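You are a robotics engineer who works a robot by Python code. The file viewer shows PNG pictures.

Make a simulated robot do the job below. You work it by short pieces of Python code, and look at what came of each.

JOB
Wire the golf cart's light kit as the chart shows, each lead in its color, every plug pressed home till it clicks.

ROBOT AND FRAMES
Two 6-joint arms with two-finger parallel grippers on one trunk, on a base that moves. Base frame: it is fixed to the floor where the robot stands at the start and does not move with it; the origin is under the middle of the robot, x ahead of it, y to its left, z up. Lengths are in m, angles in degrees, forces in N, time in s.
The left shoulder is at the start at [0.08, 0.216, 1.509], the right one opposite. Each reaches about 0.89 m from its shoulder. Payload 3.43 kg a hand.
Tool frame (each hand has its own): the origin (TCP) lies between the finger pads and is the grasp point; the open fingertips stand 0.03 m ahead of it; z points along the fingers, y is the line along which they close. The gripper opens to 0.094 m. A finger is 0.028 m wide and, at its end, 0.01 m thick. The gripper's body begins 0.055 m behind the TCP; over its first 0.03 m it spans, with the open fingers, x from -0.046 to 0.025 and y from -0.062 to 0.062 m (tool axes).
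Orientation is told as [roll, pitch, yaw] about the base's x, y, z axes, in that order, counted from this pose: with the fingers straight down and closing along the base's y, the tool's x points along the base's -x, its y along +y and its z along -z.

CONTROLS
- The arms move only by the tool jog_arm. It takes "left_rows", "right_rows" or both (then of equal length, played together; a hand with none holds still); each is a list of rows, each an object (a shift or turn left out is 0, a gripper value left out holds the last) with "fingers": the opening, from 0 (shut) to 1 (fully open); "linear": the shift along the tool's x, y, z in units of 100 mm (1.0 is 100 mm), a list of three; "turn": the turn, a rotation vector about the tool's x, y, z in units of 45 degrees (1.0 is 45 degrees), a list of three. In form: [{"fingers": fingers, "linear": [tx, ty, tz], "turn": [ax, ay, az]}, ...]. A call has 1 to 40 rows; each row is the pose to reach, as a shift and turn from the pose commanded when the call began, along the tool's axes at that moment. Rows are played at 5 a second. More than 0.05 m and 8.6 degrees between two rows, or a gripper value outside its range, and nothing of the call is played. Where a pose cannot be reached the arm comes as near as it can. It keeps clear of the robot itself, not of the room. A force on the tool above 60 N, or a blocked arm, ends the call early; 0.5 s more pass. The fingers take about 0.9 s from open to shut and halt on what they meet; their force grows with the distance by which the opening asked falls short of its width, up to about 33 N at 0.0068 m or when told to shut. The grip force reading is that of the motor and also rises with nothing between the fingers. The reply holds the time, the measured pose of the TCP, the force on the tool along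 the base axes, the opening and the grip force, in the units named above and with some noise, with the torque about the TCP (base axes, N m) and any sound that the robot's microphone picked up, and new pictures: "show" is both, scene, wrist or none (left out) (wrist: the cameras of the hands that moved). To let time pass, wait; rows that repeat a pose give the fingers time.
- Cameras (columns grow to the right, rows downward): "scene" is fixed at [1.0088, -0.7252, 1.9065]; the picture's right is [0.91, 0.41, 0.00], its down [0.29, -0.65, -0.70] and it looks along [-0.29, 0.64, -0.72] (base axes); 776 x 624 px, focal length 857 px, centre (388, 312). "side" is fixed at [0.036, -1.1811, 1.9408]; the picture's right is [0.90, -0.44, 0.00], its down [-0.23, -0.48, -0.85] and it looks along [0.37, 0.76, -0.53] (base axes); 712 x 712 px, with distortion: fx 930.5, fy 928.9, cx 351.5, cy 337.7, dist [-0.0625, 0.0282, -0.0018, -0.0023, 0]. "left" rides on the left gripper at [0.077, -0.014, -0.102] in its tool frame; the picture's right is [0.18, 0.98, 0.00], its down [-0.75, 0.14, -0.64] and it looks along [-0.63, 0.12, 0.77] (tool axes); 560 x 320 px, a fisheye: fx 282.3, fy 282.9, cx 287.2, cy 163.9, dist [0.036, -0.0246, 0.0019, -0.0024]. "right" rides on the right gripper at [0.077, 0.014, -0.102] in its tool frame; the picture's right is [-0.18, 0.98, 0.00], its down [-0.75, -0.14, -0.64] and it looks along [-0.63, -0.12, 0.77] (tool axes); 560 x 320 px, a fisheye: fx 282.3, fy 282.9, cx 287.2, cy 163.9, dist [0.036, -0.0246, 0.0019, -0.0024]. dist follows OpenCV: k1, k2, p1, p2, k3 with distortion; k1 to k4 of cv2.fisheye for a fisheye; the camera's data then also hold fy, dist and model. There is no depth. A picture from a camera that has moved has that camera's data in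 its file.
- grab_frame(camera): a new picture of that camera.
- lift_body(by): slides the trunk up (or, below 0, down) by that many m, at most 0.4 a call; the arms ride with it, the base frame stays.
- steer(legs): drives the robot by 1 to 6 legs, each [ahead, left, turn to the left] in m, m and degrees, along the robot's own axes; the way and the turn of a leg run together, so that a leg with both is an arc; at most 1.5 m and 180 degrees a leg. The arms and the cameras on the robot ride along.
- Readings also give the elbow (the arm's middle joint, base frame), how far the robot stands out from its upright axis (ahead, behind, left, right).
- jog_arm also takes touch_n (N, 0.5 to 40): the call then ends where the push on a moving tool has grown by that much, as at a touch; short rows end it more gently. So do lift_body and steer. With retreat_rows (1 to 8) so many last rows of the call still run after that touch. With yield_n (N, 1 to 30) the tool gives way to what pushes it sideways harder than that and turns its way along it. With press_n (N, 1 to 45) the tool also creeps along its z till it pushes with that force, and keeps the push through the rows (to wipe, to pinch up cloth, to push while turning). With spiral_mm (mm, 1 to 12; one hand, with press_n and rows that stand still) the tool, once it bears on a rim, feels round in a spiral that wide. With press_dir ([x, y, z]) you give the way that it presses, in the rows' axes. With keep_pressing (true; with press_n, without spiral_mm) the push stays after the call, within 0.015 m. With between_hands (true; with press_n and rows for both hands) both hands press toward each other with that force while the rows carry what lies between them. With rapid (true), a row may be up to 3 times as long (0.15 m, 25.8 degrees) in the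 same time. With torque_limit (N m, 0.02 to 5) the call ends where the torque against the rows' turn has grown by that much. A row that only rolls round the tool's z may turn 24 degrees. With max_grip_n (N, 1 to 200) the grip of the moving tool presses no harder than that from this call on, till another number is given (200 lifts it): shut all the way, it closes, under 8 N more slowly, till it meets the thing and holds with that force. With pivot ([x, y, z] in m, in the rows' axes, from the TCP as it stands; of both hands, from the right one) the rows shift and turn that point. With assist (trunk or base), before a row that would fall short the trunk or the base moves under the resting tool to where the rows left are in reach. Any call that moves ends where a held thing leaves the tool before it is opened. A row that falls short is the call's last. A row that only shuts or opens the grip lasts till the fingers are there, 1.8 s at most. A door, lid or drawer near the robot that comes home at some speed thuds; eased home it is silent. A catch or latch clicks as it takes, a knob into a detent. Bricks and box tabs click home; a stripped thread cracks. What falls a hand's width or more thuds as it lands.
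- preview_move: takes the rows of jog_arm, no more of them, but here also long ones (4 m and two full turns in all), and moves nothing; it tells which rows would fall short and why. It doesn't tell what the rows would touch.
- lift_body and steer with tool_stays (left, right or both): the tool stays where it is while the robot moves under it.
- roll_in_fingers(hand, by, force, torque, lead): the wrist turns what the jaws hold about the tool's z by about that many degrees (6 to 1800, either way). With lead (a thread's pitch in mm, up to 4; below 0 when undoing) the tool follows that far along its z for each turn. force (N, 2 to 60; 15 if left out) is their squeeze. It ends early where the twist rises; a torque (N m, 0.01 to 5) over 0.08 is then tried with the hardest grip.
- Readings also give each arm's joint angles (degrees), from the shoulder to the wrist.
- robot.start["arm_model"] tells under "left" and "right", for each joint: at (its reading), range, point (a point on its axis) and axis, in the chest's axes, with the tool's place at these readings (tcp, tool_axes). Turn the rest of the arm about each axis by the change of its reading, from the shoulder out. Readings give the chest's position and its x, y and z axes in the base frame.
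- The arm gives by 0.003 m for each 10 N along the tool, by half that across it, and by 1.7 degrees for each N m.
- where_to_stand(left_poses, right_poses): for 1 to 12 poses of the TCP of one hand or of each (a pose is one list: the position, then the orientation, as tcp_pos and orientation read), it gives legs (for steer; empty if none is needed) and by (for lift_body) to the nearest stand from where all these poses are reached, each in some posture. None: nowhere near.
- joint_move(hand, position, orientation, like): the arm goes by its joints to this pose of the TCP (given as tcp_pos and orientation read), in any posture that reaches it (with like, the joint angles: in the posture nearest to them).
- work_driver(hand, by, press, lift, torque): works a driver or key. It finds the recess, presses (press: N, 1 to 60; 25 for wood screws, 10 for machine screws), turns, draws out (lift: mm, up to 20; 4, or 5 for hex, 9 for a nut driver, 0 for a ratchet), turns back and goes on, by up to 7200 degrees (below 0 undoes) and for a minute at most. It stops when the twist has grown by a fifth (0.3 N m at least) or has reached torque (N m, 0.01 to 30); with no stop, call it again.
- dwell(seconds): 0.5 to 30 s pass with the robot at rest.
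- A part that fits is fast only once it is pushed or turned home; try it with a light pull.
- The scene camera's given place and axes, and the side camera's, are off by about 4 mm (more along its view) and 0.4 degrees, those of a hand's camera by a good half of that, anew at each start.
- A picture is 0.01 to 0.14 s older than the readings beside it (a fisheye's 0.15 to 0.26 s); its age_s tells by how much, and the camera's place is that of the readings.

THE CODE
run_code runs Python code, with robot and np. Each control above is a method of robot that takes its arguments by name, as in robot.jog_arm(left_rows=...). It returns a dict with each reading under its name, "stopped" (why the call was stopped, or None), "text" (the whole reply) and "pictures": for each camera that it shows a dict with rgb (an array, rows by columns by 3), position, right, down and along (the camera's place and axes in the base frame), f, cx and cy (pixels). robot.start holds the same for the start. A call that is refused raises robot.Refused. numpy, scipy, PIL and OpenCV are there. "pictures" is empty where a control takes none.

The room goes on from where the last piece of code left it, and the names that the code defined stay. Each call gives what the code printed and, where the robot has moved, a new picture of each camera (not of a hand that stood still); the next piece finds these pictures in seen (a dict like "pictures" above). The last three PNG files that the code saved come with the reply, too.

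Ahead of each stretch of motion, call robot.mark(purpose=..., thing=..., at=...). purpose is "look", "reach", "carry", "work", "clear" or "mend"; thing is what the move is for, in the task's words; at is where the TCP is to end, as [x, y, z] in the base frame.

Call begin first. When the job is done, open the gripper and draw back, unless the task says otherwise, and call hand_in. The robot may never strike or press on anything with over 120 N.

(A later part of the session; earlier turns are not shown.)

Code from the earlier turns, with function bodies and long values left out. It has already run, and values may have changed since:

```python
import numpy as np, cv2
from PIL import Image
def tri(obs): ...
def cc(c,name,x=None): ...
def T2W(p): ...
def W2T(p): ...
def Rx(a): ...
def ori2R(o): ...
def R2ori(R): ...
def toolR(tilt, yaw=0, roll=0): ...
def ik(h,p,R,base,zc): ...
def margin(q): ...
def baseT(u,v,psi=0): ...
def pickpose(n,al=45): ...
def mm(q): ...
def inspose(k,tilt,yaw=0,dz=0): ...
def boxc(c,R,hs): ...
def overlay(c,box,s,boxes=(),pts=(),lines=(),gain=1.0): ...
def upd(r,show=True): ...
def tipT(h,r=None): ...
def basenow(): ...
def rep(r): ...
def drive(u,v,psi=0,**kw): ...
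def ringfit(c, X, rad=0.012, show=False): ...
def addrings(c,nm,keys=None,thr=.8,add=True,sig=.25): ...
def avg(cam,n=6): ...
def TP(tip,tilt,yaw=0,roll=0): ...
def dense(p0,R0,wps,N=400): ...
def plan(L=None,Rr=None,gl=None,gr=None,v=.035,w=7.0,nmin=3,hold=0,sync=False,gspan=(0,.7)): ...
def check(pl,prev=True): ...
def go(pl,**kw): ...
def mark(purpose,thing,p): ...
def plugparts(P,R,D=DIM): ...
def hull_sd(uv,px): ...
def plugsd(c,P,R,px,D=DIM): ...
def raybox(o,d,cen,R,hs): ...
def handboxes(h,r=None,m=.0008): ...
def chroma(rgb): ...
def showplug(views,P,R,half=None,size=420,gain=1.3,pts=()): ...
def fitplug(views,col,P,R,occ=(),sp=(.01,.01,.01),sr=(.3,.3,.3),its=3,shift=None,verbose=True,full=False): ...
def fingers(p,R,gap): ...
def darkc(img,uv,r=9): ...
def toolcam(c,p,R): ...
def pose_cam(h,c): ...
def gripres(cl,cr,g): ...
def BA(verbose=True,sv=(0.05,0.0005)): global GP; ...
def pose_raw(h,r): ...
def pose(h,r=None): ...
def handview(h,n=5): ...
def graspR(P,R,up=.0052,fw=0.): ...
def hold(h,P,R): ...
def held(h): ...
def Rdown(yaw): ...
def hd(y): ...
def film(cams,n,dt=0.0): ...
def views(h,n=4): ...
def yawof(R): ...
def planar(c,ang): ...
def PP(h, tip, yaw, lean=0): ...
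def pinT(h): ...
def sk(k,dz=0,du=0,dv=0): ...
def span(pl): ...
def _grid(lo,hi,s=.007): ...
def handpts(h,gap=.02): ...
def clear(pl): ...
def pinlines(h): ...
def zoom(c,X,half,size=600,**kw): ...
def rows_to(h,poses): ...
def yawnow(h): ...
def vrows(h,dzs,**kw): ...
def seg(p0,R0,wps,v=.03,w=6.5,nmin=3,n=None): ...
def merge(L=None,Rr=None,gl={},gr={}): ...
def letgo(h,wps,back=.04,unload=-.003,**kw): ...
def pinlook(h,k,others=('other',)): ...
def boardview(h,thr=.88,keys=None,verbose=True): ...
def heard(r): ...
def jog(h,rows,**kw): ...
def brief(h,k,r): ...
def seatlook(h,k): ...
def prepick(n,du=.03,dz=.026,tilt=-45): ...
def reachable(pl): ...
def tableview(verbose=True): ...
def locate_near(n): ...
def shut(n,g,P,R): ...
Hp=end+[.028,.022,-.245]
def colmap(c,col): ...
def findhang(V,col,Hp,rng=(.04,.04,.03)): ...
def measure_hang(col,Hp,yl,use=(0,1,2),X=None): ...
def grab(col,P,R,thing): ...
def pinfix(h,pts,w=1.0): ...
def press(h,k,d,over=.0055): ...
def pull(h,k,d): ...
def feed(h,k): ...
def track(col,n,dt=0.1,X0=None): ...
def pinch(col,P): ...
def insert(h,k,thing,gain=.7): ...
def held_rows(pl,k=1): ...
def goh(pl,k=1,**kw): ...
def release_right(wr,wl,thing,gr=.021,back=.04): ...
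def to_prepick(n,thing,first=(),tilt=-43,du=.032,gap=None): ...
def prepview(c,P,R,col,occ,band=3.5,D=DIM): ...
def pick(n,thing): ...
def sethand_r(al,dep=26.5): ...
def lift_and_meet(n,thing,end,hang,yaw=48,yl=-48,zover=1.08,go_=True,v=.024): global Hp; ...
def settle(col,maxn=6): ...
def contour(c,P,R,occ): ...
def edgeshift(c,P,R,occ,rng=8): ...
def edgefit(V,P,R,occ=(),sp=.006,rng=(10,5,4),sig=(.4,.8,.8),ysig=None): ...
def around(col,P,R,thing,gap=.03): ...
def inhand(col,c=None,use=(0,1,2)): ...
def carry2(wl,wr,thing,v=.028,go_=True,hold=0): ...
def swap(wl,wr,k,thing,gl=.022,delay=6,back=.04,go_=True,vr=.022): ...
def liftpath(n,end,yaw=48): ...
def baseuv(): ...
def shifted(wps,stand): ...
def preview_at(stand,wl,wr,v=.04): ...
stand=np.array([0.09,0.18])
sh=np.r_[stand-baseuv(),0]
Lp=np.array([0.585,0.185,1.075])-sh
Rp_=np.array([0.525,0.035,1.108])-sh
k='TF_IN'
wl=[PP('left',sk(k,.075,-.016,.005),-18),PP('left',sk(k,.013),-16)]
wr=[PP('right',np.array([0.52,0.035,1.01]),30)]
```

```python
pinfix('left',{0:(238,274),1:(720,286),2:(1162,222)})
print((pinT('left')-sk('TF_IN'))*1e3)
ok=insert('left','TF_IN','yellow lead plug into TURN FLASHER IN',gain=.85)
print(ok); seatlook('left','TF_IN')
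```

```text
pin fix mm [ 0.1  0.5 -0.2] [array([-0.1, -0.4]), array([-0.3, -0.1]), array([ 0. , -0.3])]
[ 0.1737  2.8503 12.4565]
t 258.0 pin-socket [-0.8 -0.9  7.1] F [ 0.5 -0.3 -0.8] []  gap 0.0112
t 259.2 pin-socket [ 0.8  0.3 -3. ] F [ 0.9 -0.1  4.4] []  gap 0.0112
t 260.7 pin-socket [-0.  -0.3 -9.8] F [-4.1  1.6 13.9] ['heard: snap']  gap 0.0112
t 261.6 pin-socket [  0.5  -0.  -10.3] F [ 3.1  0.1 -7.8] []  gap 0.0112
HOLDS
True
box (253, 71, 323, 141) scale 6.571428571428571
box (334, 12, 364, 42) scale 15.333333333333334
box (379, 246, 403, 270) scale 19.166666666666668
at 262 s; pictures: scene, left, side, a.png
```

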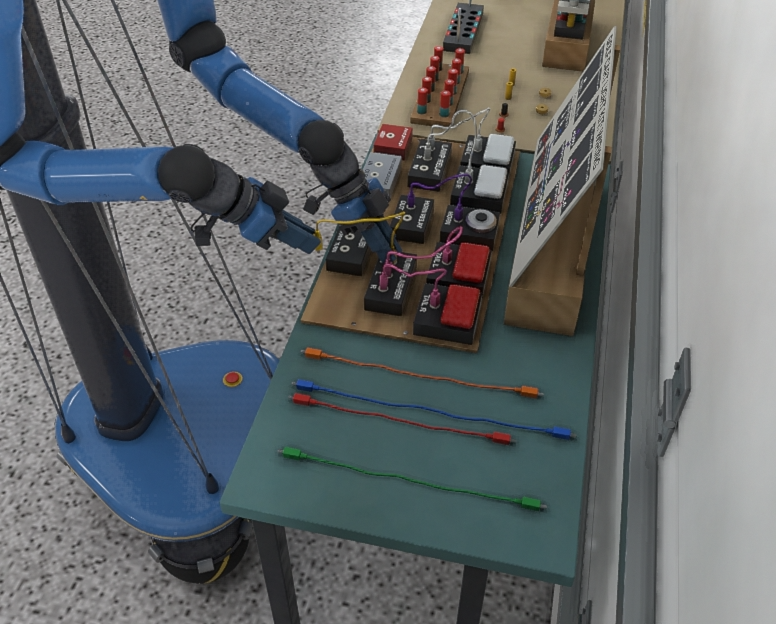

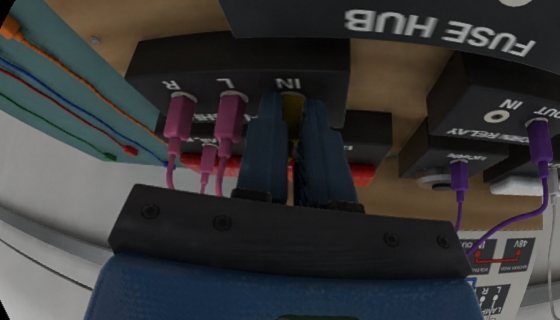

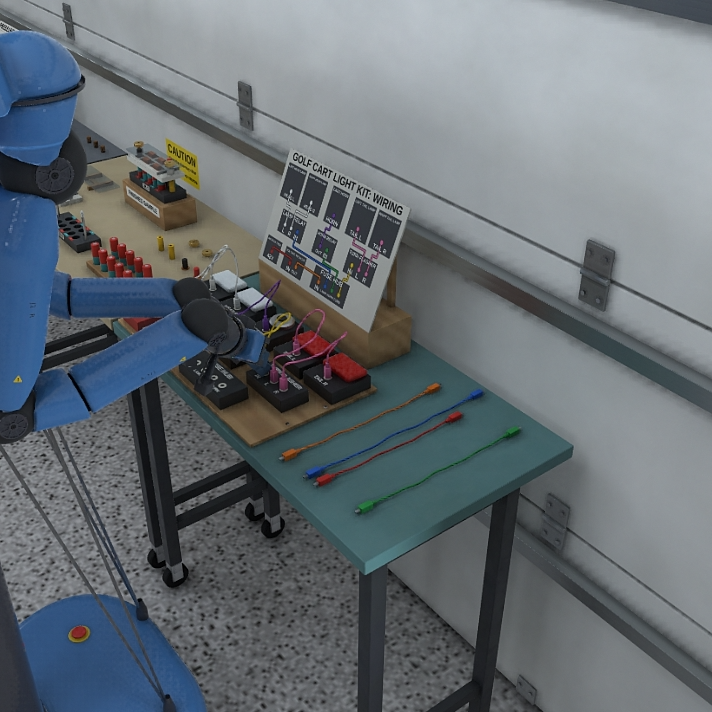

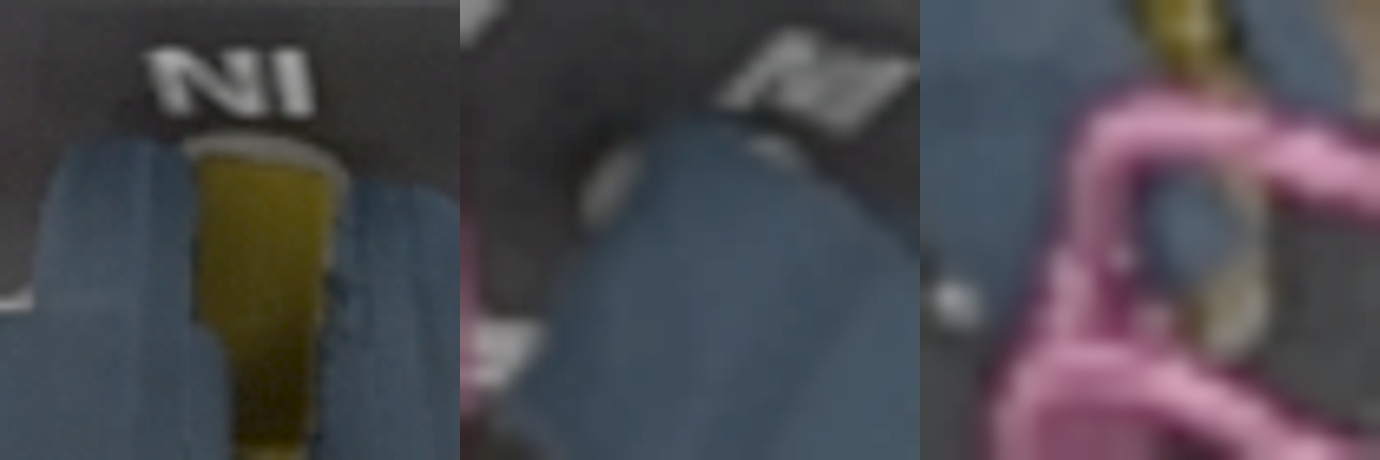

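```python
k='FH_TURN'
wl=[TP([0.552,0.245,0.975],35,-30),TP([0.545,0.345,0.995],35,-48)]
wr=[PP('right',sk(k,.085,0,-.06),20),PP('right',sk(k,.04,0,-.008),12),PP('right',sk(k,.012),10)]
swap(wl,wr,k,'yellow lead plug to FUSE HUB TURN',delay=7,gl=.021,go_=False)
```

```text
left rows 20 margins [62, 62, 62, 60, 55, 48, 42, 38, 34, 33, 32, 32, 31, 30, 30, 30, 30, 30, 30, 30] end [ 11.  -9.   0. 114.  29. -85. -56.]
right rows 20 margins [19, 19, 19, 19, 19, 19, 19, 19, 19, 20, 21, 23, 25, 28, 31, 35, 39, 43, 46, 47] end [-47. -13.   0. 100. -32. -53.  49.]
hand-hand mm [85, 85, 85, 84, 83, 89, 105, 126, 143, 155, 161, 169, 172, 161, 144, 130, 120, 119, 118, 118]
left to table/board mm [0, 0, 0, 5, 21, 42, 56, 68, 77, 85, 91, 96, 97, 97, 97, 97, 97, 97, 97, 97]
right to table/board mm [122, 122, 122, 122, 122, 122, 122, 121, 118, 113, 106, 98, 90, 80, 70, 59, 45, 28, 16, 12]
at 262 s; pictures: scene, side
```

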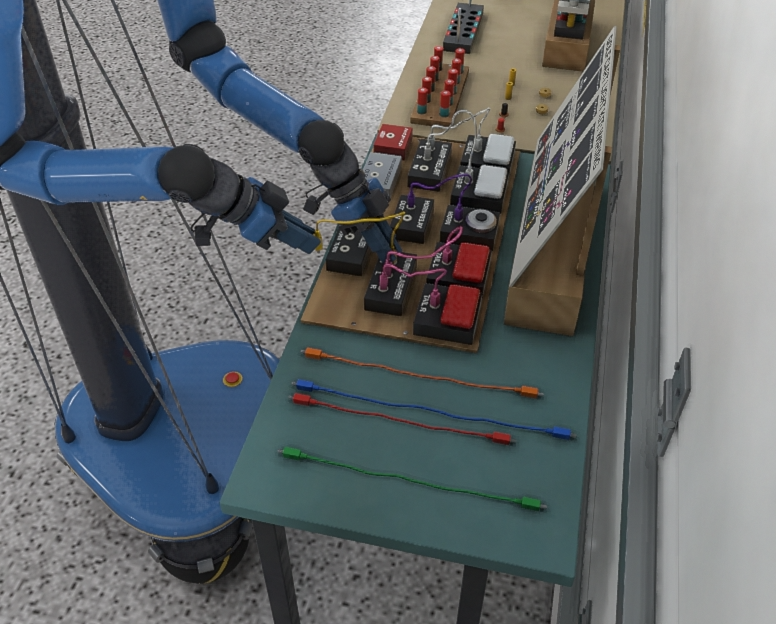

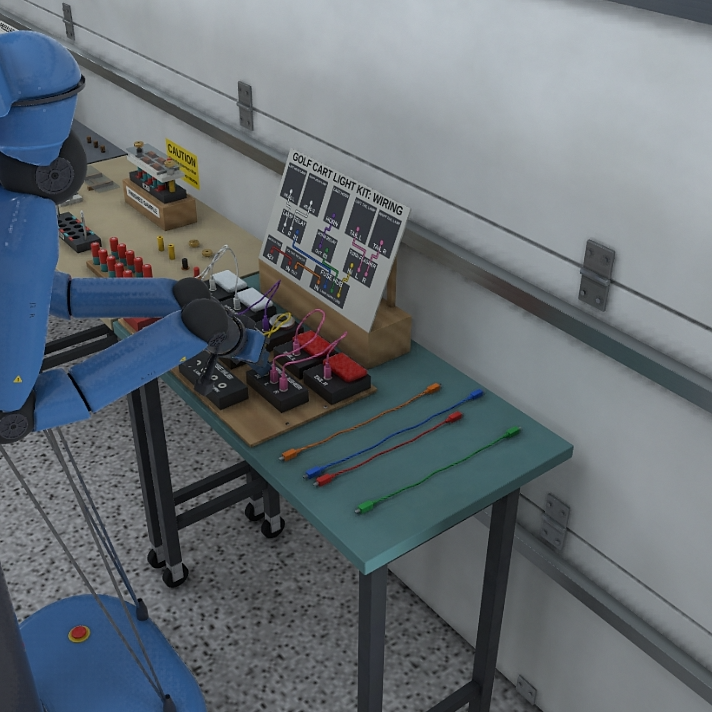

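```python
swap(wl,wr,k,'yellow lead plug to FUSE HUB TURN',delay=6,gl=.021)
```

```text
left rows 19 margins [62, 62, 62, 60, 55, 48, 42, 38, 34, 33, 32, 32, 31, 30, 30, 30, 30, 30, 30] end [ 11.  -9.   0. 114.  29. -85. -56.]
right rows 19 margins [19, 19, 19, 19, 19, 19, 19, 19, 20, 21, 23, 25, 28, 31, 35, 39, 43, 46, 47] end [-47. -13.   0. 100. -32. -53.  49.]
hand-hand mm [85, 85, 85, 84, 83, 89, 101, 114, 126, 136, 142, 150, 154, 144, 130, 120, 119, 118, 118]
left to table/board mm [0, 0, 0, 5, 21, 42, 56, 68, 77, 85, 91, 96, 97, 97, 97, 97, 97, 97, 97]
right to table/board mm [122, 122, 122, 122, 122, 122, 121, 118, 113, 106, 98, 90, 80, 70, 59, 45, 28, 16, 12]
t 265.8 stopped: None ["left joints allow a turn about the tool's z of: [110.0, -220.0]", "right joints allow a turn about the tool's z of: [120.0, -220.0]"] base [0.0847 0.1763] -0.1 zc 1.5099
  l tip [0.5447 0.3445 0.9999] ori [  0.2 -35.4 -47.8] F [ 0.2 -0.  -0.7] gap 0.0213 0.0 q [ 10 -10   0 115  29 -85 -55]
  r tip [0.5098 0.1865 0.9258] ori [  0.5 -44.8   9.5] F [-0.  -0.7  0.2] gap 0.0113 33.1 q [-47 -14   0 100 -32 -53  49]
right rings ['FH_HORN', 'FH_IN', 'FH_LAMP', 'FH_TURN', 'HR_IN'] corr deg [ 0.11  0.1  -0.02] mm [ 1.2 -1.7  0.5] res [-0.3  0.  -0.4  0.   0.7 -0.   0.  -0.1  0.   0.1]
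left rings ['FH_HORN', 'FH_LAMP', 'FH_TURN', 'HR_IN'] corr deg [-0.04 -0.   -0.09] mm [-0.  -0.3 -0.8] res [-0.1  0.1 -0.1 -0.1  0.2 -0.2 -0.1  0.1]
pin - socket [ 1.9 -1.1 13.7]
at 266 s; pictures: scene, right, left, side, a.png
```

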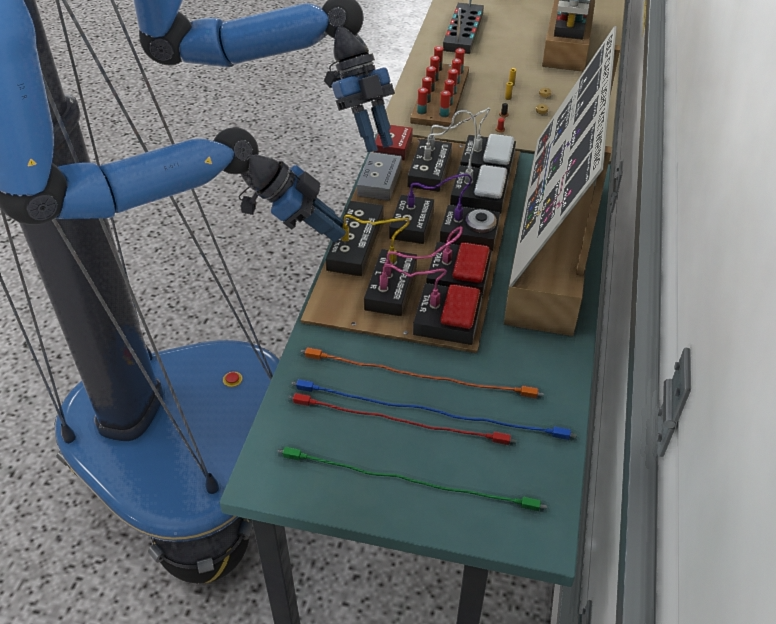

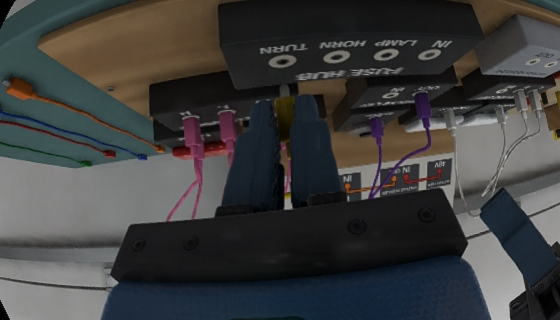

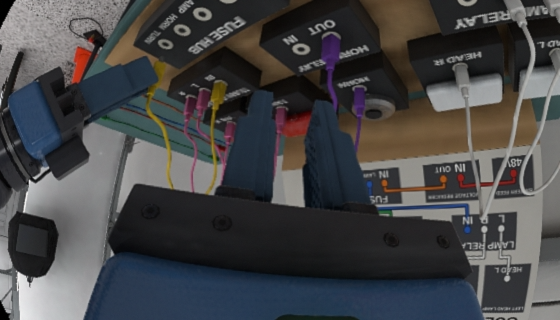

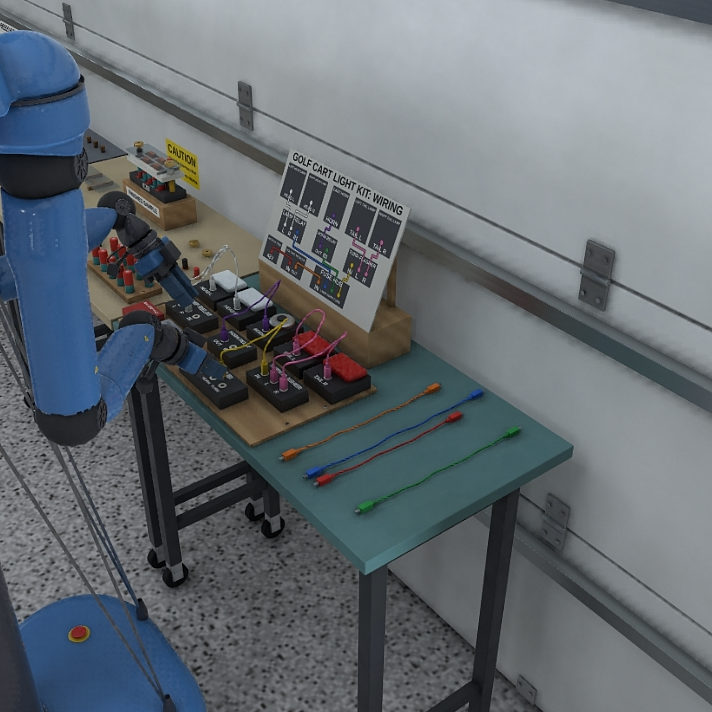

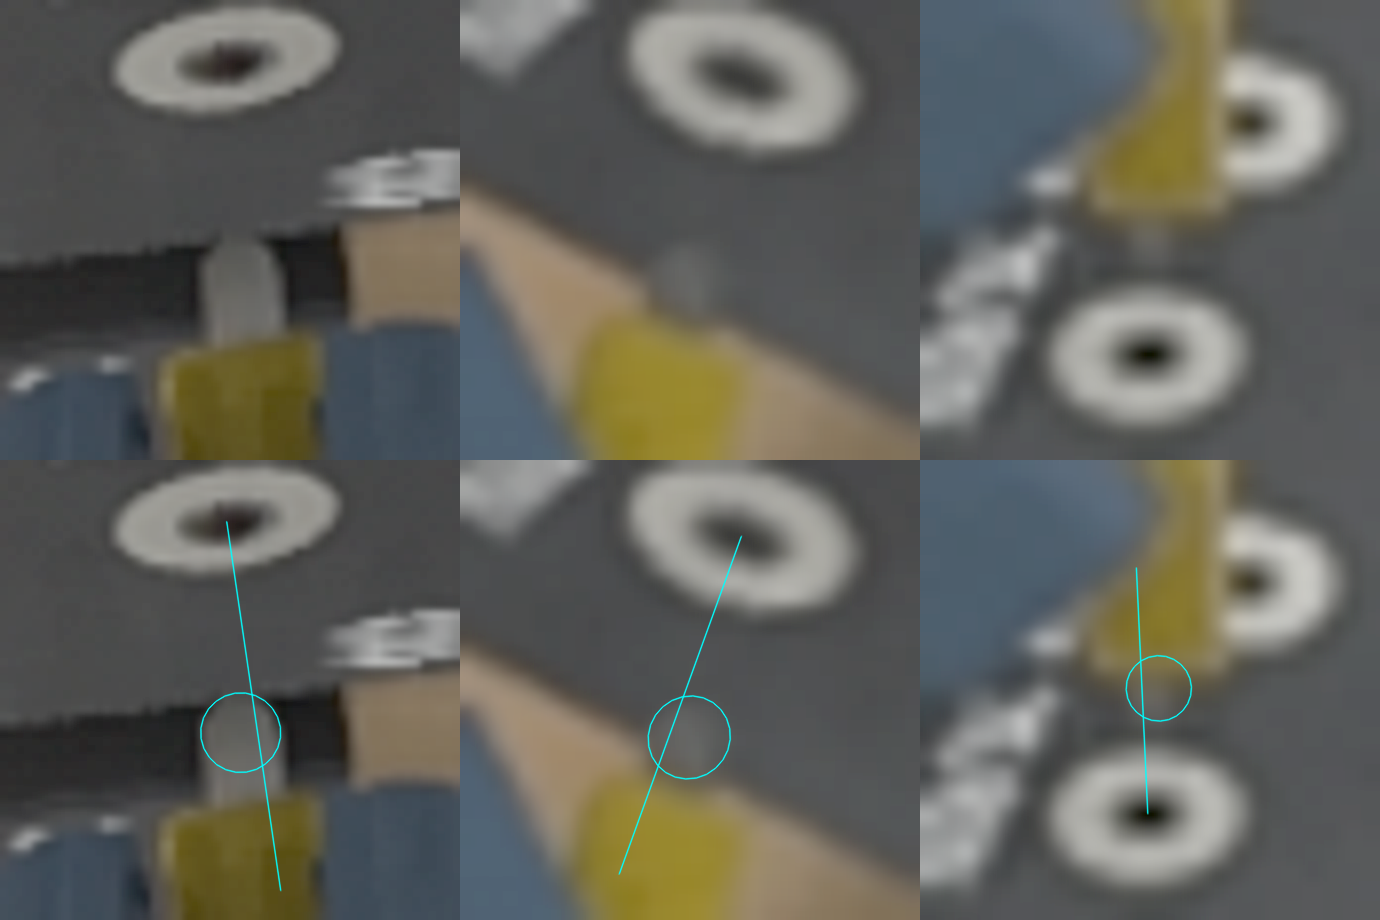

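```python
pinfix('right',{0:(241,272),1:(684,281),2:(1152,230)})
print((pinT('right')-sk(k))*1e3)
ok=insert('right',k,'yellow lead plug into FUSE HUB TURN',gain=.75)
print(ok); seatlook('right',k)
```

```text
pin fix mm [ 0.2 -0.1 -0.4] [array([-0.4,  0.1]), array([-0.1, -0.2]), array([ 0.1, -0.1])]
[ 1.5999 -1.3053 13.8597]
t 266.8 pin-socket [0.1 0.7 4. ] F [ 0.4 -0.8 -0.2] []  gap 0.0113
t 268.3 pin-socket [-0.5  0.  -3.7] F [-0.2 -2.4  4.2] []  gap 0.0113
t 269.8 pin-socket [-0.6 -0.1 -9.9] F [ 0.8 -3.  10.4] ['heard: snap']  gap 0.0113
t 270.9 pin-socket [-0.5 -0.1 -9.9] F [ 1.8  0.5 -4.2] []  gap 0.0113
HOLDS
True
box (252, 75, 318, 141) scale 6.96969696969697
box (145, 30, 181, 66) scale 12.777777777777779
box (332, 233, 356, 257) scale 19.166666666666668
at 271 s; pictures: scene, right, side, a.png
```

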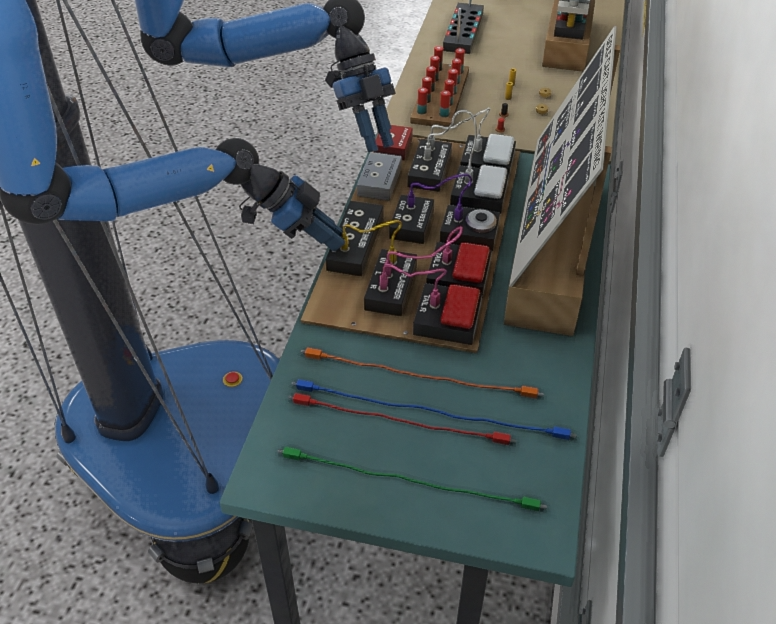

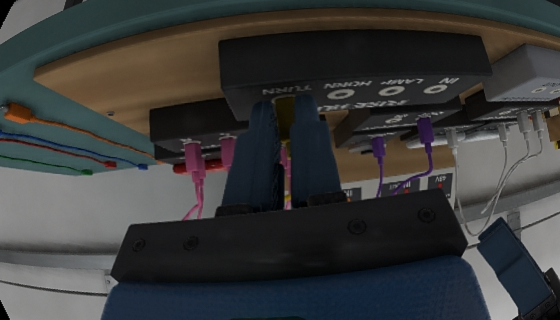

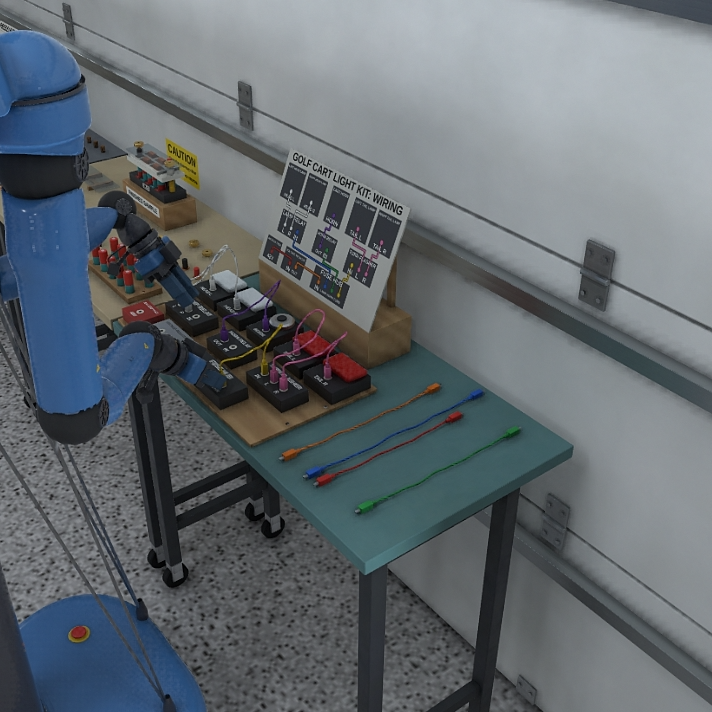

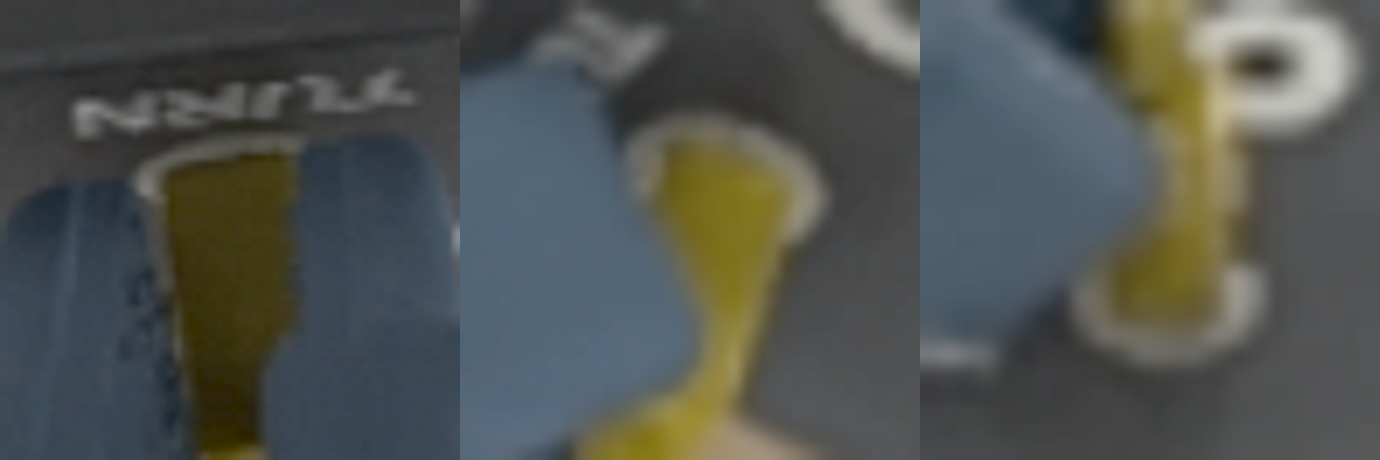

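```python
A=cc(avg('scene',4),'scene'); B=cc(avg('side',4),'side')
ia=overlay(A,(310,90,510,330),4,gain=1.4); ib=overlay(B,(170,225,370,410),4,gain=1.4)
im=np.zeros((960,1600,3),np.uint8); im[:ia.shape[0],:800]=ia; im[:ib.shape[0],800:]=ib
Image.fromarray(im).save('a.png')
def tri2(a,b):
    X,e=tri([(A,(np.array(a)+.5)/4+[310,90]-.5),(B,(np.array(b)-[800,0]+.5)/4+[170,225]-.5)]); return W2T(X).round(3),np.round(e,1)
```

```text
at 271 s; pictures: a.png
```

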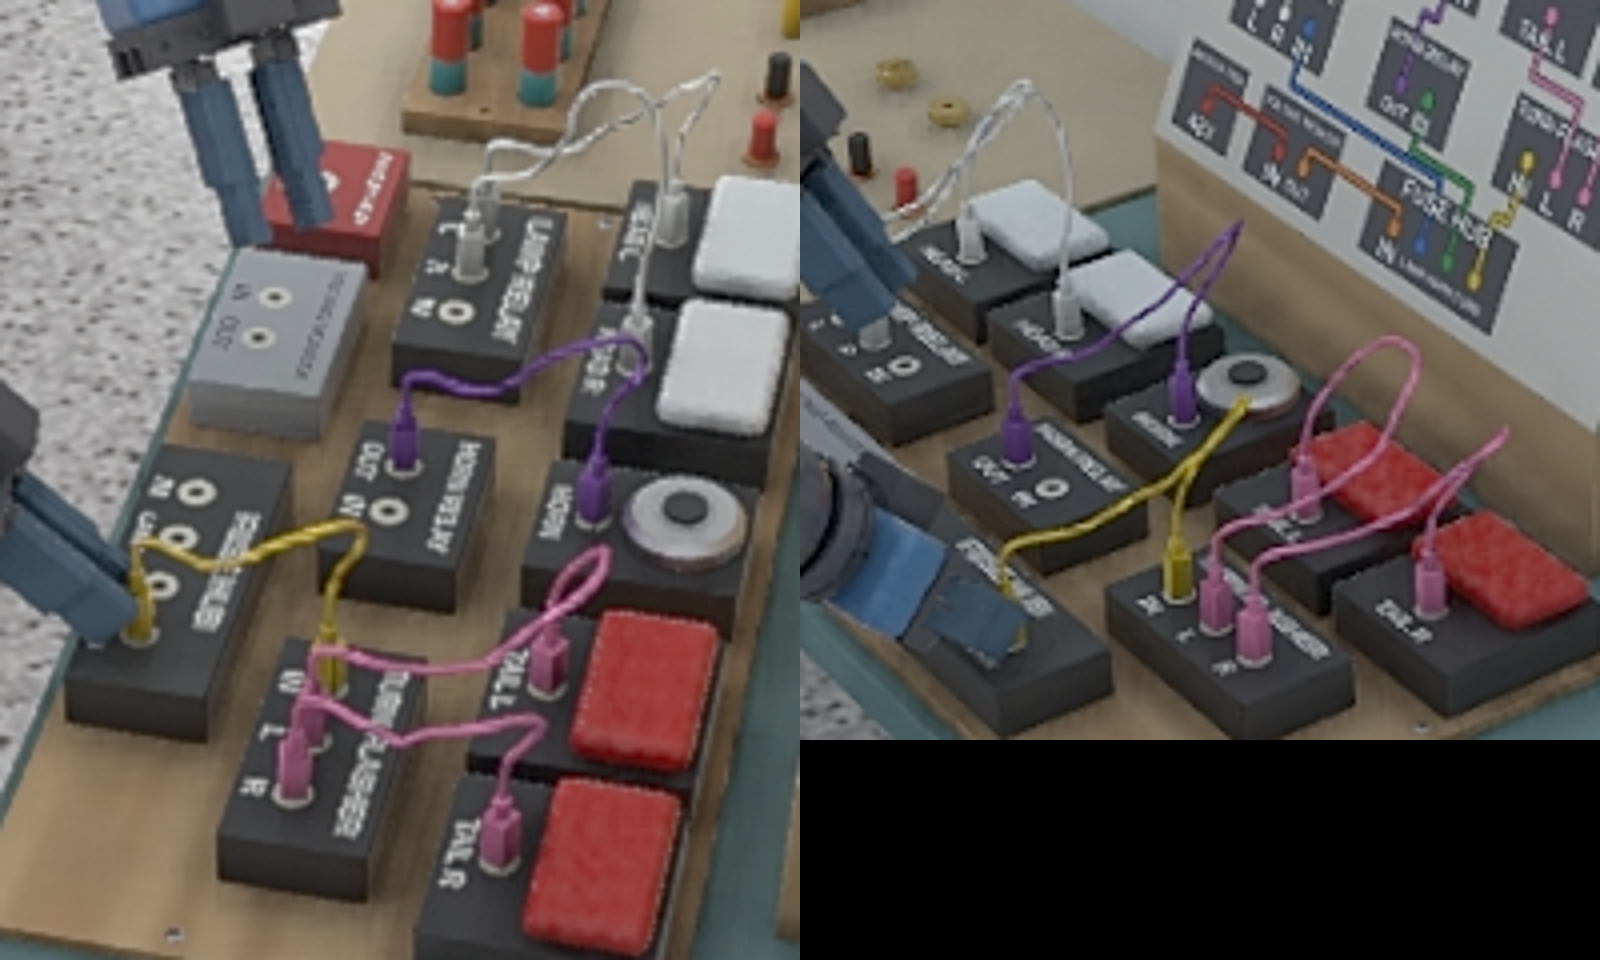

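```python
print('yellow',tri2((352,525),(1245,400)),tri2((140,543),(1008,548)),tri2((220,565),(1085,525)))
print('purple',tri2((632,342),(1240,222)),'pink1',tri2((598,550),(1395,340)),'pink2',tri2((540,722),(1505,430)))
stand=np.array([0.175,0.05]); sh=np.r_[stand-baseuv(),0]; print(sh)
```

```text
yellow (array([0.624, 0.131, 1.016]), array([[-0. ,  0.2],
       [-0.1, -0.2]])) (array([0.519, 0.185, 0.944]), array([[ 0. , -0.2],
       [ 0.1,  0.1]])) (array([0.557, 0.175, 0.947]), array([[ 0. , -0.3],
       [ 0.1,  0.2]]))
purple (array([0.715, 0.271, 1.022]), array([[ 0. , -0.4],
       [ 0.1,  0.3]])) pink1 (array([0.722, 0.146, 1.009]), array([[-0. ,  0.7],
       [-0.3, -0.5]])) pink2 (array([0.717, 0.046, 1.006]), array([[ 0. , -0.3],
       [ 0.1,  0.2]]))
[ 0.0903 -0.1264  0.    ]
at 271 s; pictures: none, as the robot has not moved
```

```python
ok=release_right([TP([0.462,0.125,0.972],38,8),TP([0.462,0.01,0.98],28,4)],[TP([0.555,0.335,1.085],35,-48)],'yellow lead plug in FUSE HUB TURN')
if ok:
    mark('reach','green lead',pose('right')[0]+T2W(sh))
    r=drive(*stand)
```

```text
left rows 13 margins [29, 28, 27, 26, 25, 23, 22, 21, 20, 18, 17, 16, 16] end [  8.  -4.   0. 125.  29. -99. -46.]
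right rows 13 margins [52, 52, 52, 50, 45, 39, 33, 28, 25, 22, 21, 20, 20] end [-13. -26.   0. 126.  -4. -73.   9.]
hand-hand mm [123, 124, 126, 130, 140, 152, 165, 181, 201, 224, 246, 265, 272]
left to table/board mm [104, 109, 117, 125, 133, 141, 149, 157, 165, 173, 181, 186, 187]
right to table/board mm [1, 1, 1, 6, 22, 59, 114, 125, 133, 135, 135, 135, 135]
t 274.0 stopped: None ["left joints allow a turn about the tool's z of: [120.0, -210.0]", "right joints allow a turn about the tool's z of: [160.0, -180.0]"] base [0.0847 0.1763] -0.1 zc 1.5083
  l tip [0.5522 0.337  1.0821] ori [ -0.1 -35.2 -47.7] F [0.2 0.7 0.3] gap 0.0213 0.1 q [  8  -5   0 126  29 -98 -46]
  r tip [0.4591 0.0115 0.9834] ori [ -0.  -28.3   4. ] F [-0.6 -0.1 -0.3] gap 0.0214 0.1 q [-13 -27   0 128  -4 -72   9]
t 276.0 stopped: None [] base [0.183  0.0532] -0.0 zc 1.5087
  l tip [0.6496 0.2113 1.0815] ori [ -0.  -34.9 -47.6] F [-1.   0.1  0.4] gap 0.0213 0.1 q [  8  -5   0 125  29 -98 -46]
  r tip [ 0.5566 -0.1145  0.9815] ori [  0.1 -28.    3.8] F [ 0.7 -0.5 -0.3] gap 0.0214 0.1 q [-13 -27   0 127  -4 -73   9]
at 276 s; pictures: scene, right, left, side
```

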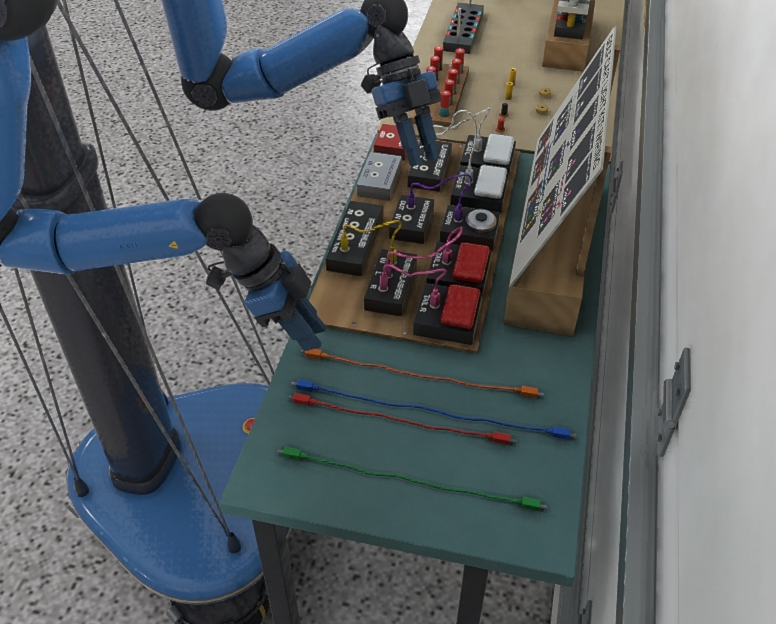

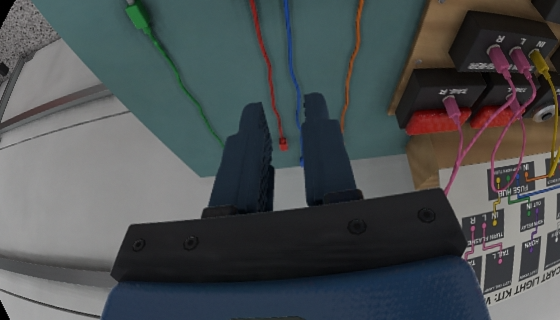

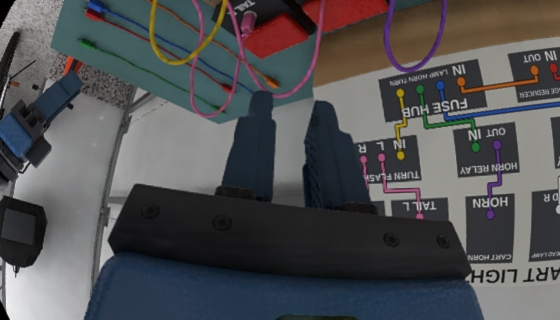

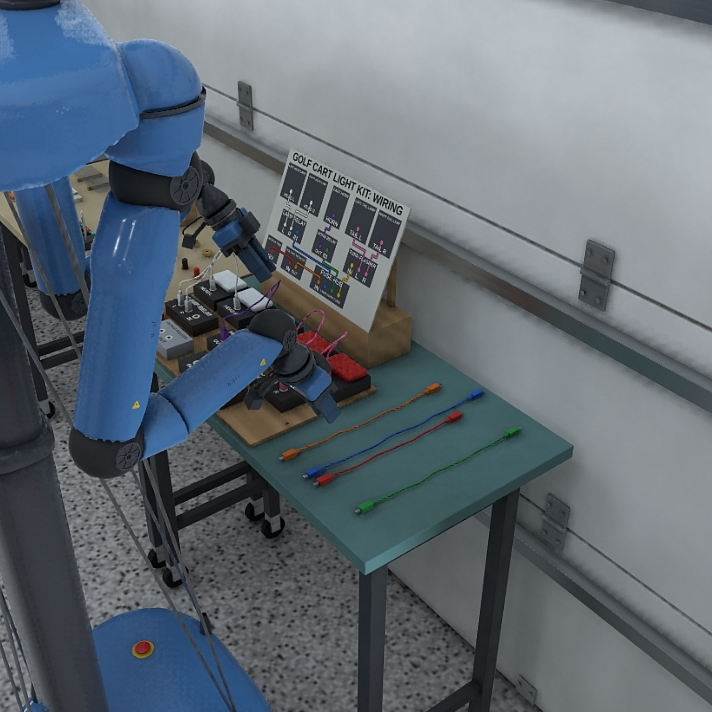

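```python
to_prepick('green','green lead',first=[TP([.594,-.185,.972],13,2)])
```

```text
right rows 15 margins [20, 20, 22, 25, 18, 13, 9, 6, 3, 2, 1, 1, 1, 2, 3] end [   9.   27.    0.   42.   -5. -112.   -7.]
hand-hand mm [274, 282, 297, 313, 330, 345, 357, 362, 364, 366, 369, 372, 375, 377, 378]
right to table/board mm [123, 123, 122, 119, 115, 108, 99, 88, 77, 66, 55, 43, 32, 25, 23]
t 279.3 stopped: None ["right joints allow a turn about the tool's z of: [180.0, -160.0]"] base [0.1828 0.0535] -0.0 zc 1.5083
  l tip [0.6498 0.2127 1.0827] ori [ -0.1 -35.1 -47.6] F [-0.1 -0.2 -1.3] gap 0.0213 0.1 q [  8  -5   0 125  29 -98 -46]
  r tip [ 0.5784 -0.2325  0.8869] ori [ 0.3 43.  -1.3] F [ 0.5 -0.1  0. ] gap 0.0214 0.1 q [   9   27    0   43   -5 -113   -8]
plugs ['orange', 'blue', 'red', 'green'] corr mm [ 0.5  0.4 -0.4] res [ 0.3  0.1 -0.2  0.1 -0.3 -0.2  0.3  0.1]
plug [ 0.5474 -0.233   0.8571] yaw -0.7 tip [ 0.5793 -0.2315  0.8855]
at 279 s; pictures: scene, right, side, b.png
```

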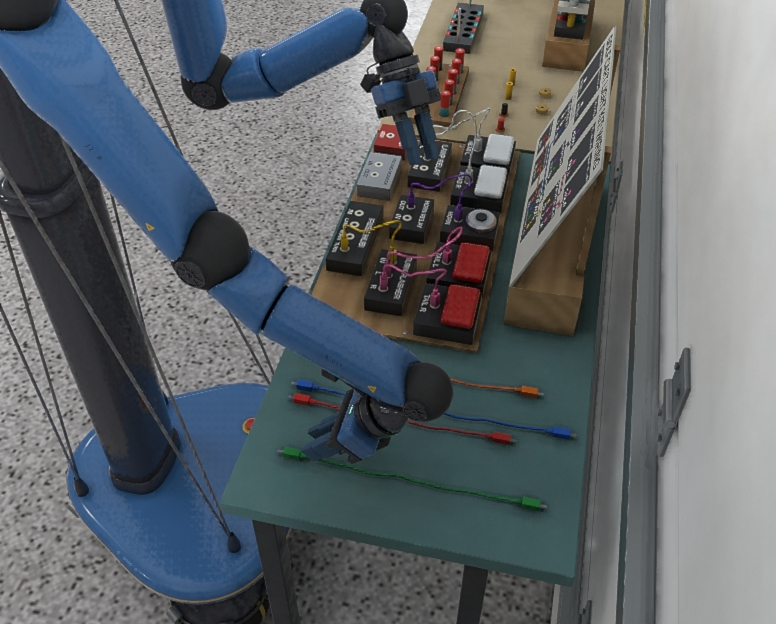

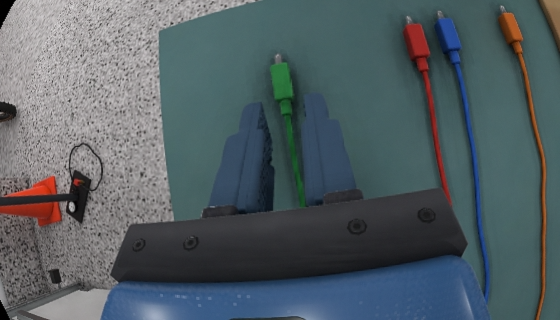

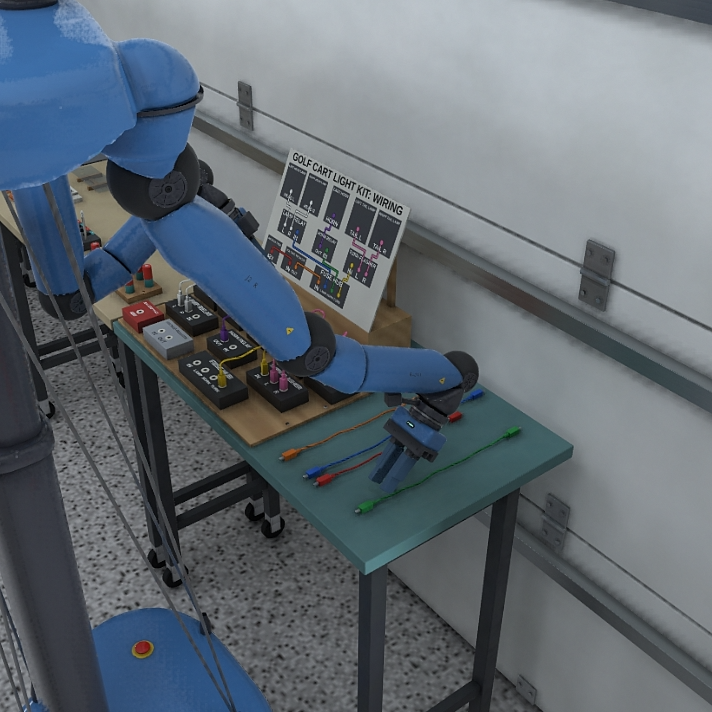

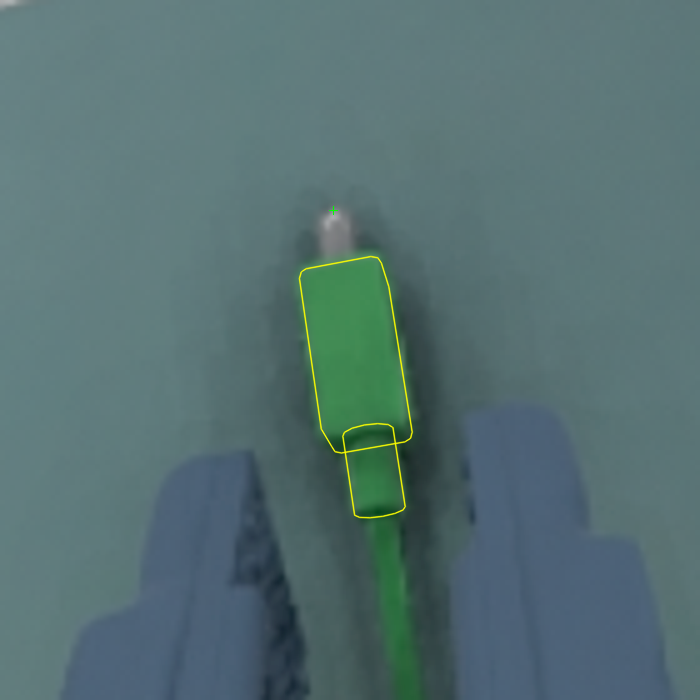

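```python
if pick('green','green lead'):
    LDV=0.
    lift_and_meet('green','green lead',[.728,-.175,1.235],.265,yaw=46,go_=False)
```

```text
plugs ['orange', 'blue', 'red', 'green'] corr mm [ 0.5  0.4 -0.4] res [ 0.3  0.1 -0.2  0.  -0.3 -0.2  0.3  0.1]
plug [ 0.5474 -0.233   0.8571] tip [ 0.5793 -0.2315  0.8855]
plugs ['blue', 'red', 'green'] corr mm [ 1.5 -0.4  1.4] res [ 0.3  0.  -0.  -0.2 -0.2  0.2]
left to go mm [-0.9 -0.1  0.7] F [ 0.1 -0.   0.1] None
in hand right [-4.5 -0.  32. ] axis [ 0.7064 -0.007   0.7078] tip [11.  -0.2 47.6]
gap 0.0112 33.1 F [-0.2 -0.3  0.6] tip [ 0.545  -0.2334  0.8618]
left rows 30 margins [16, 16, 16, 16, 16, 16, 16, 16, 16, 16, 16, 16, 16, 16, 17, 18, 20, 21, 23, 24, 27, 28, 30, 31, 35, 40, 45, 50, 53, 54] end [-37.  17.   0.  78.   7. -61. -12.]
right rows 30 margins [4, 3, 2, 2, 2, 2, 3, 5, 6, 8, 9, 10, 11, 11, 11, 11, 10, 9, 8, 7, 6, 5, 4, 3, 2, 2, 2, 2, 2, 2] end [  21.   18.    0.  123.   45. -112.  -38.]
hand-hand mm [384, 383, 380, 377, 374, 371, 369, 368, 367, 367, 367, 367, 369, 372, 372, 364, 347, 322, 299, 275, 249, 213, 179, 148, 130, 126, 126, 129, 133, 135]
left to table/board mm [185, 185, 185, 185, 185, 185, 185, 185, 185, 185, 185, 185, 185, 185, 185, 185, 185, 185, 184, 183, 182, 181, 203, 213, 198, 175, 151, 129, 115, 110]
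right to table/board mm [1, 5, 11, 21, 31, 43, 55, 68, 82, 98, 117, 137, 158, 180, 201, 224, 246, 269, 291, 310, 328, 342, 352, 358, 362, 363, 363, 363, 363, 363]
at 282 s; pictures: scene, right, side, a.png
```

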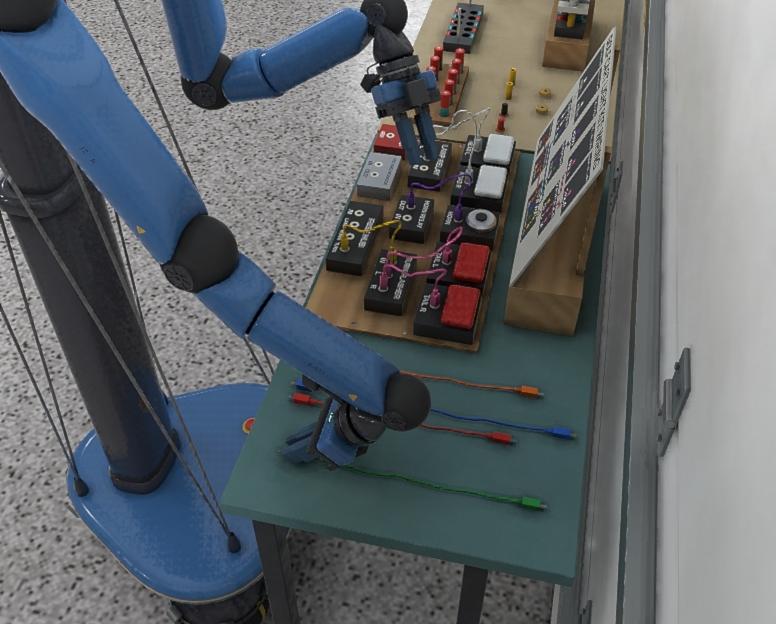

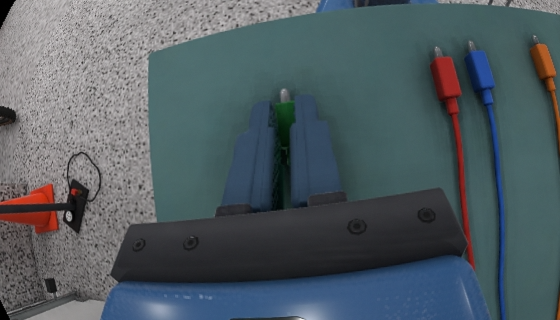

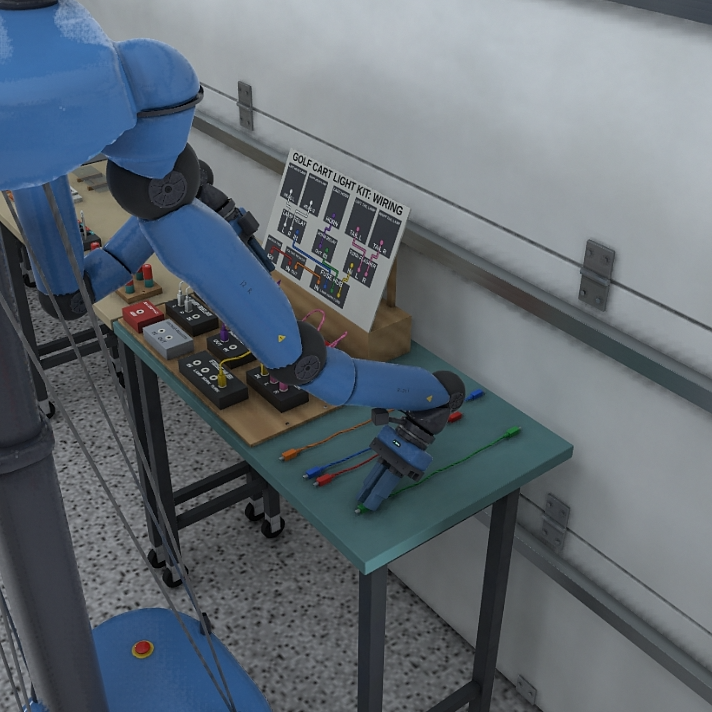

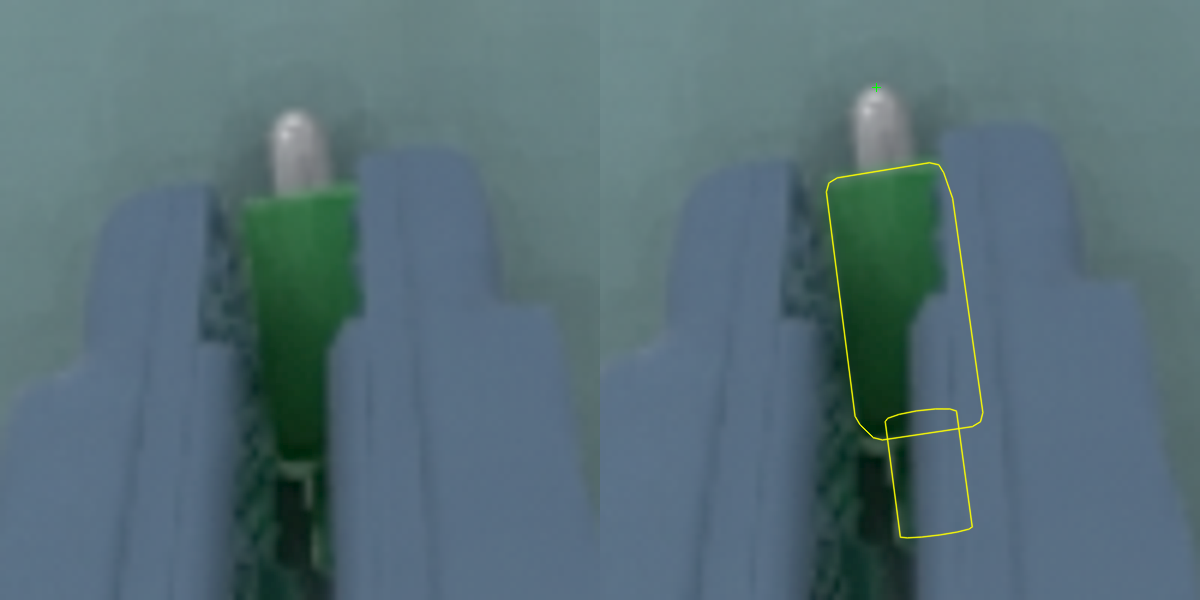

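```python
if lift_and_meet('green','green lead',[.728,-.175,1.235],.265,yaw=46):
    print(Hp); X=settle('green'); X=settle('green')
```

```text
left rows 30 margins [16, 16, 16, 16, 16, 16, 16, 16, 16, 16, 16, 16, 16, 16, 17, 18, 20, 21, 23, 24, 27, 28, 30, 31, 35, 40, 45, 50, 53, 54] end [-37.  17.   0.  78.   7. -61. -12.]
right rows 30 margins [4, 3, 2, 2, 2, 2, 3, 5, 6, 8, 9, 10, 11, 11, 11, 11, 10, 9, 8, 7, 6, 5, 4, 3, 2, 2, 2, 2, 2, 2] end [  21.   18.    0.  123.   45. -112.  -38.]
hand-hand mm [384, 383, 380, 377, 374, 371, 369, 368, 367, 367, 367, 367, 369, 372, 372, 364, 347, 322, 299, 275, 249, 213, 179, 148, 130, 126, 126, 129, 133, 135]
left to table/board mm [185, 185, 185, 185, 185, 185, 185, 185, 185, 185, 185, 185, 185, 185, 185, 185, 185, 185, 184, 183, 182, 181, 203, 213, 198, 175, 151, 129, 115, 110]
right to table/board mm [1, 5, 11, 21, 31, 43, 55, 68, 82, 98, 117, 137, 158, 180, 201, 224, 246, 269, 291, 310, 328, 342, 352, 358, 362, 363, 363, 363, 363, 363]
t 288.6 stopped: None ["left joints allow a turn about the tool's z of: [160.0, -180.0]", "right joints allow a turn about the tool's z of: [210.0, -130.0]"] base [0.1828 0.0535] -0.0 zc 1.5083
  l tip [ 0.718  -0.1088  0.9674] ori [ -0.1 -34.9 -48.2] F [ 0.1  0.2 -0.5] gap 0.0503 0.0 q [-37  17   0  78   7 -60 -12]
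  r tip [ 0.728  -0.1746  1.2367] ori [ -0.1 -44.8  46.2] F [-0.2 -0.2  1. ] gap 0.0112 33.1 q [  20   18    0  124   44 -113  -38]
[ 0.7549 -0.1489  0.97  ]
[ 0.7289 -0.1369  0.976 ] 5.4
[ 0.7389 -0.1369  0.972 ] 5.4
[ 0.7429 -0.1409  0.974 ] 5.4
[ 0.7469 -0.1429  0.974 ] 5.1
[ 0.7469 -0.1429  0.972 ] 5.0
[ 0.7469 -0.1429  0.972 ] 5.0
[ 0.7469 -0.1429  0.972 ] 5.0
at 291 s; pictures: scene, right, left, side
```

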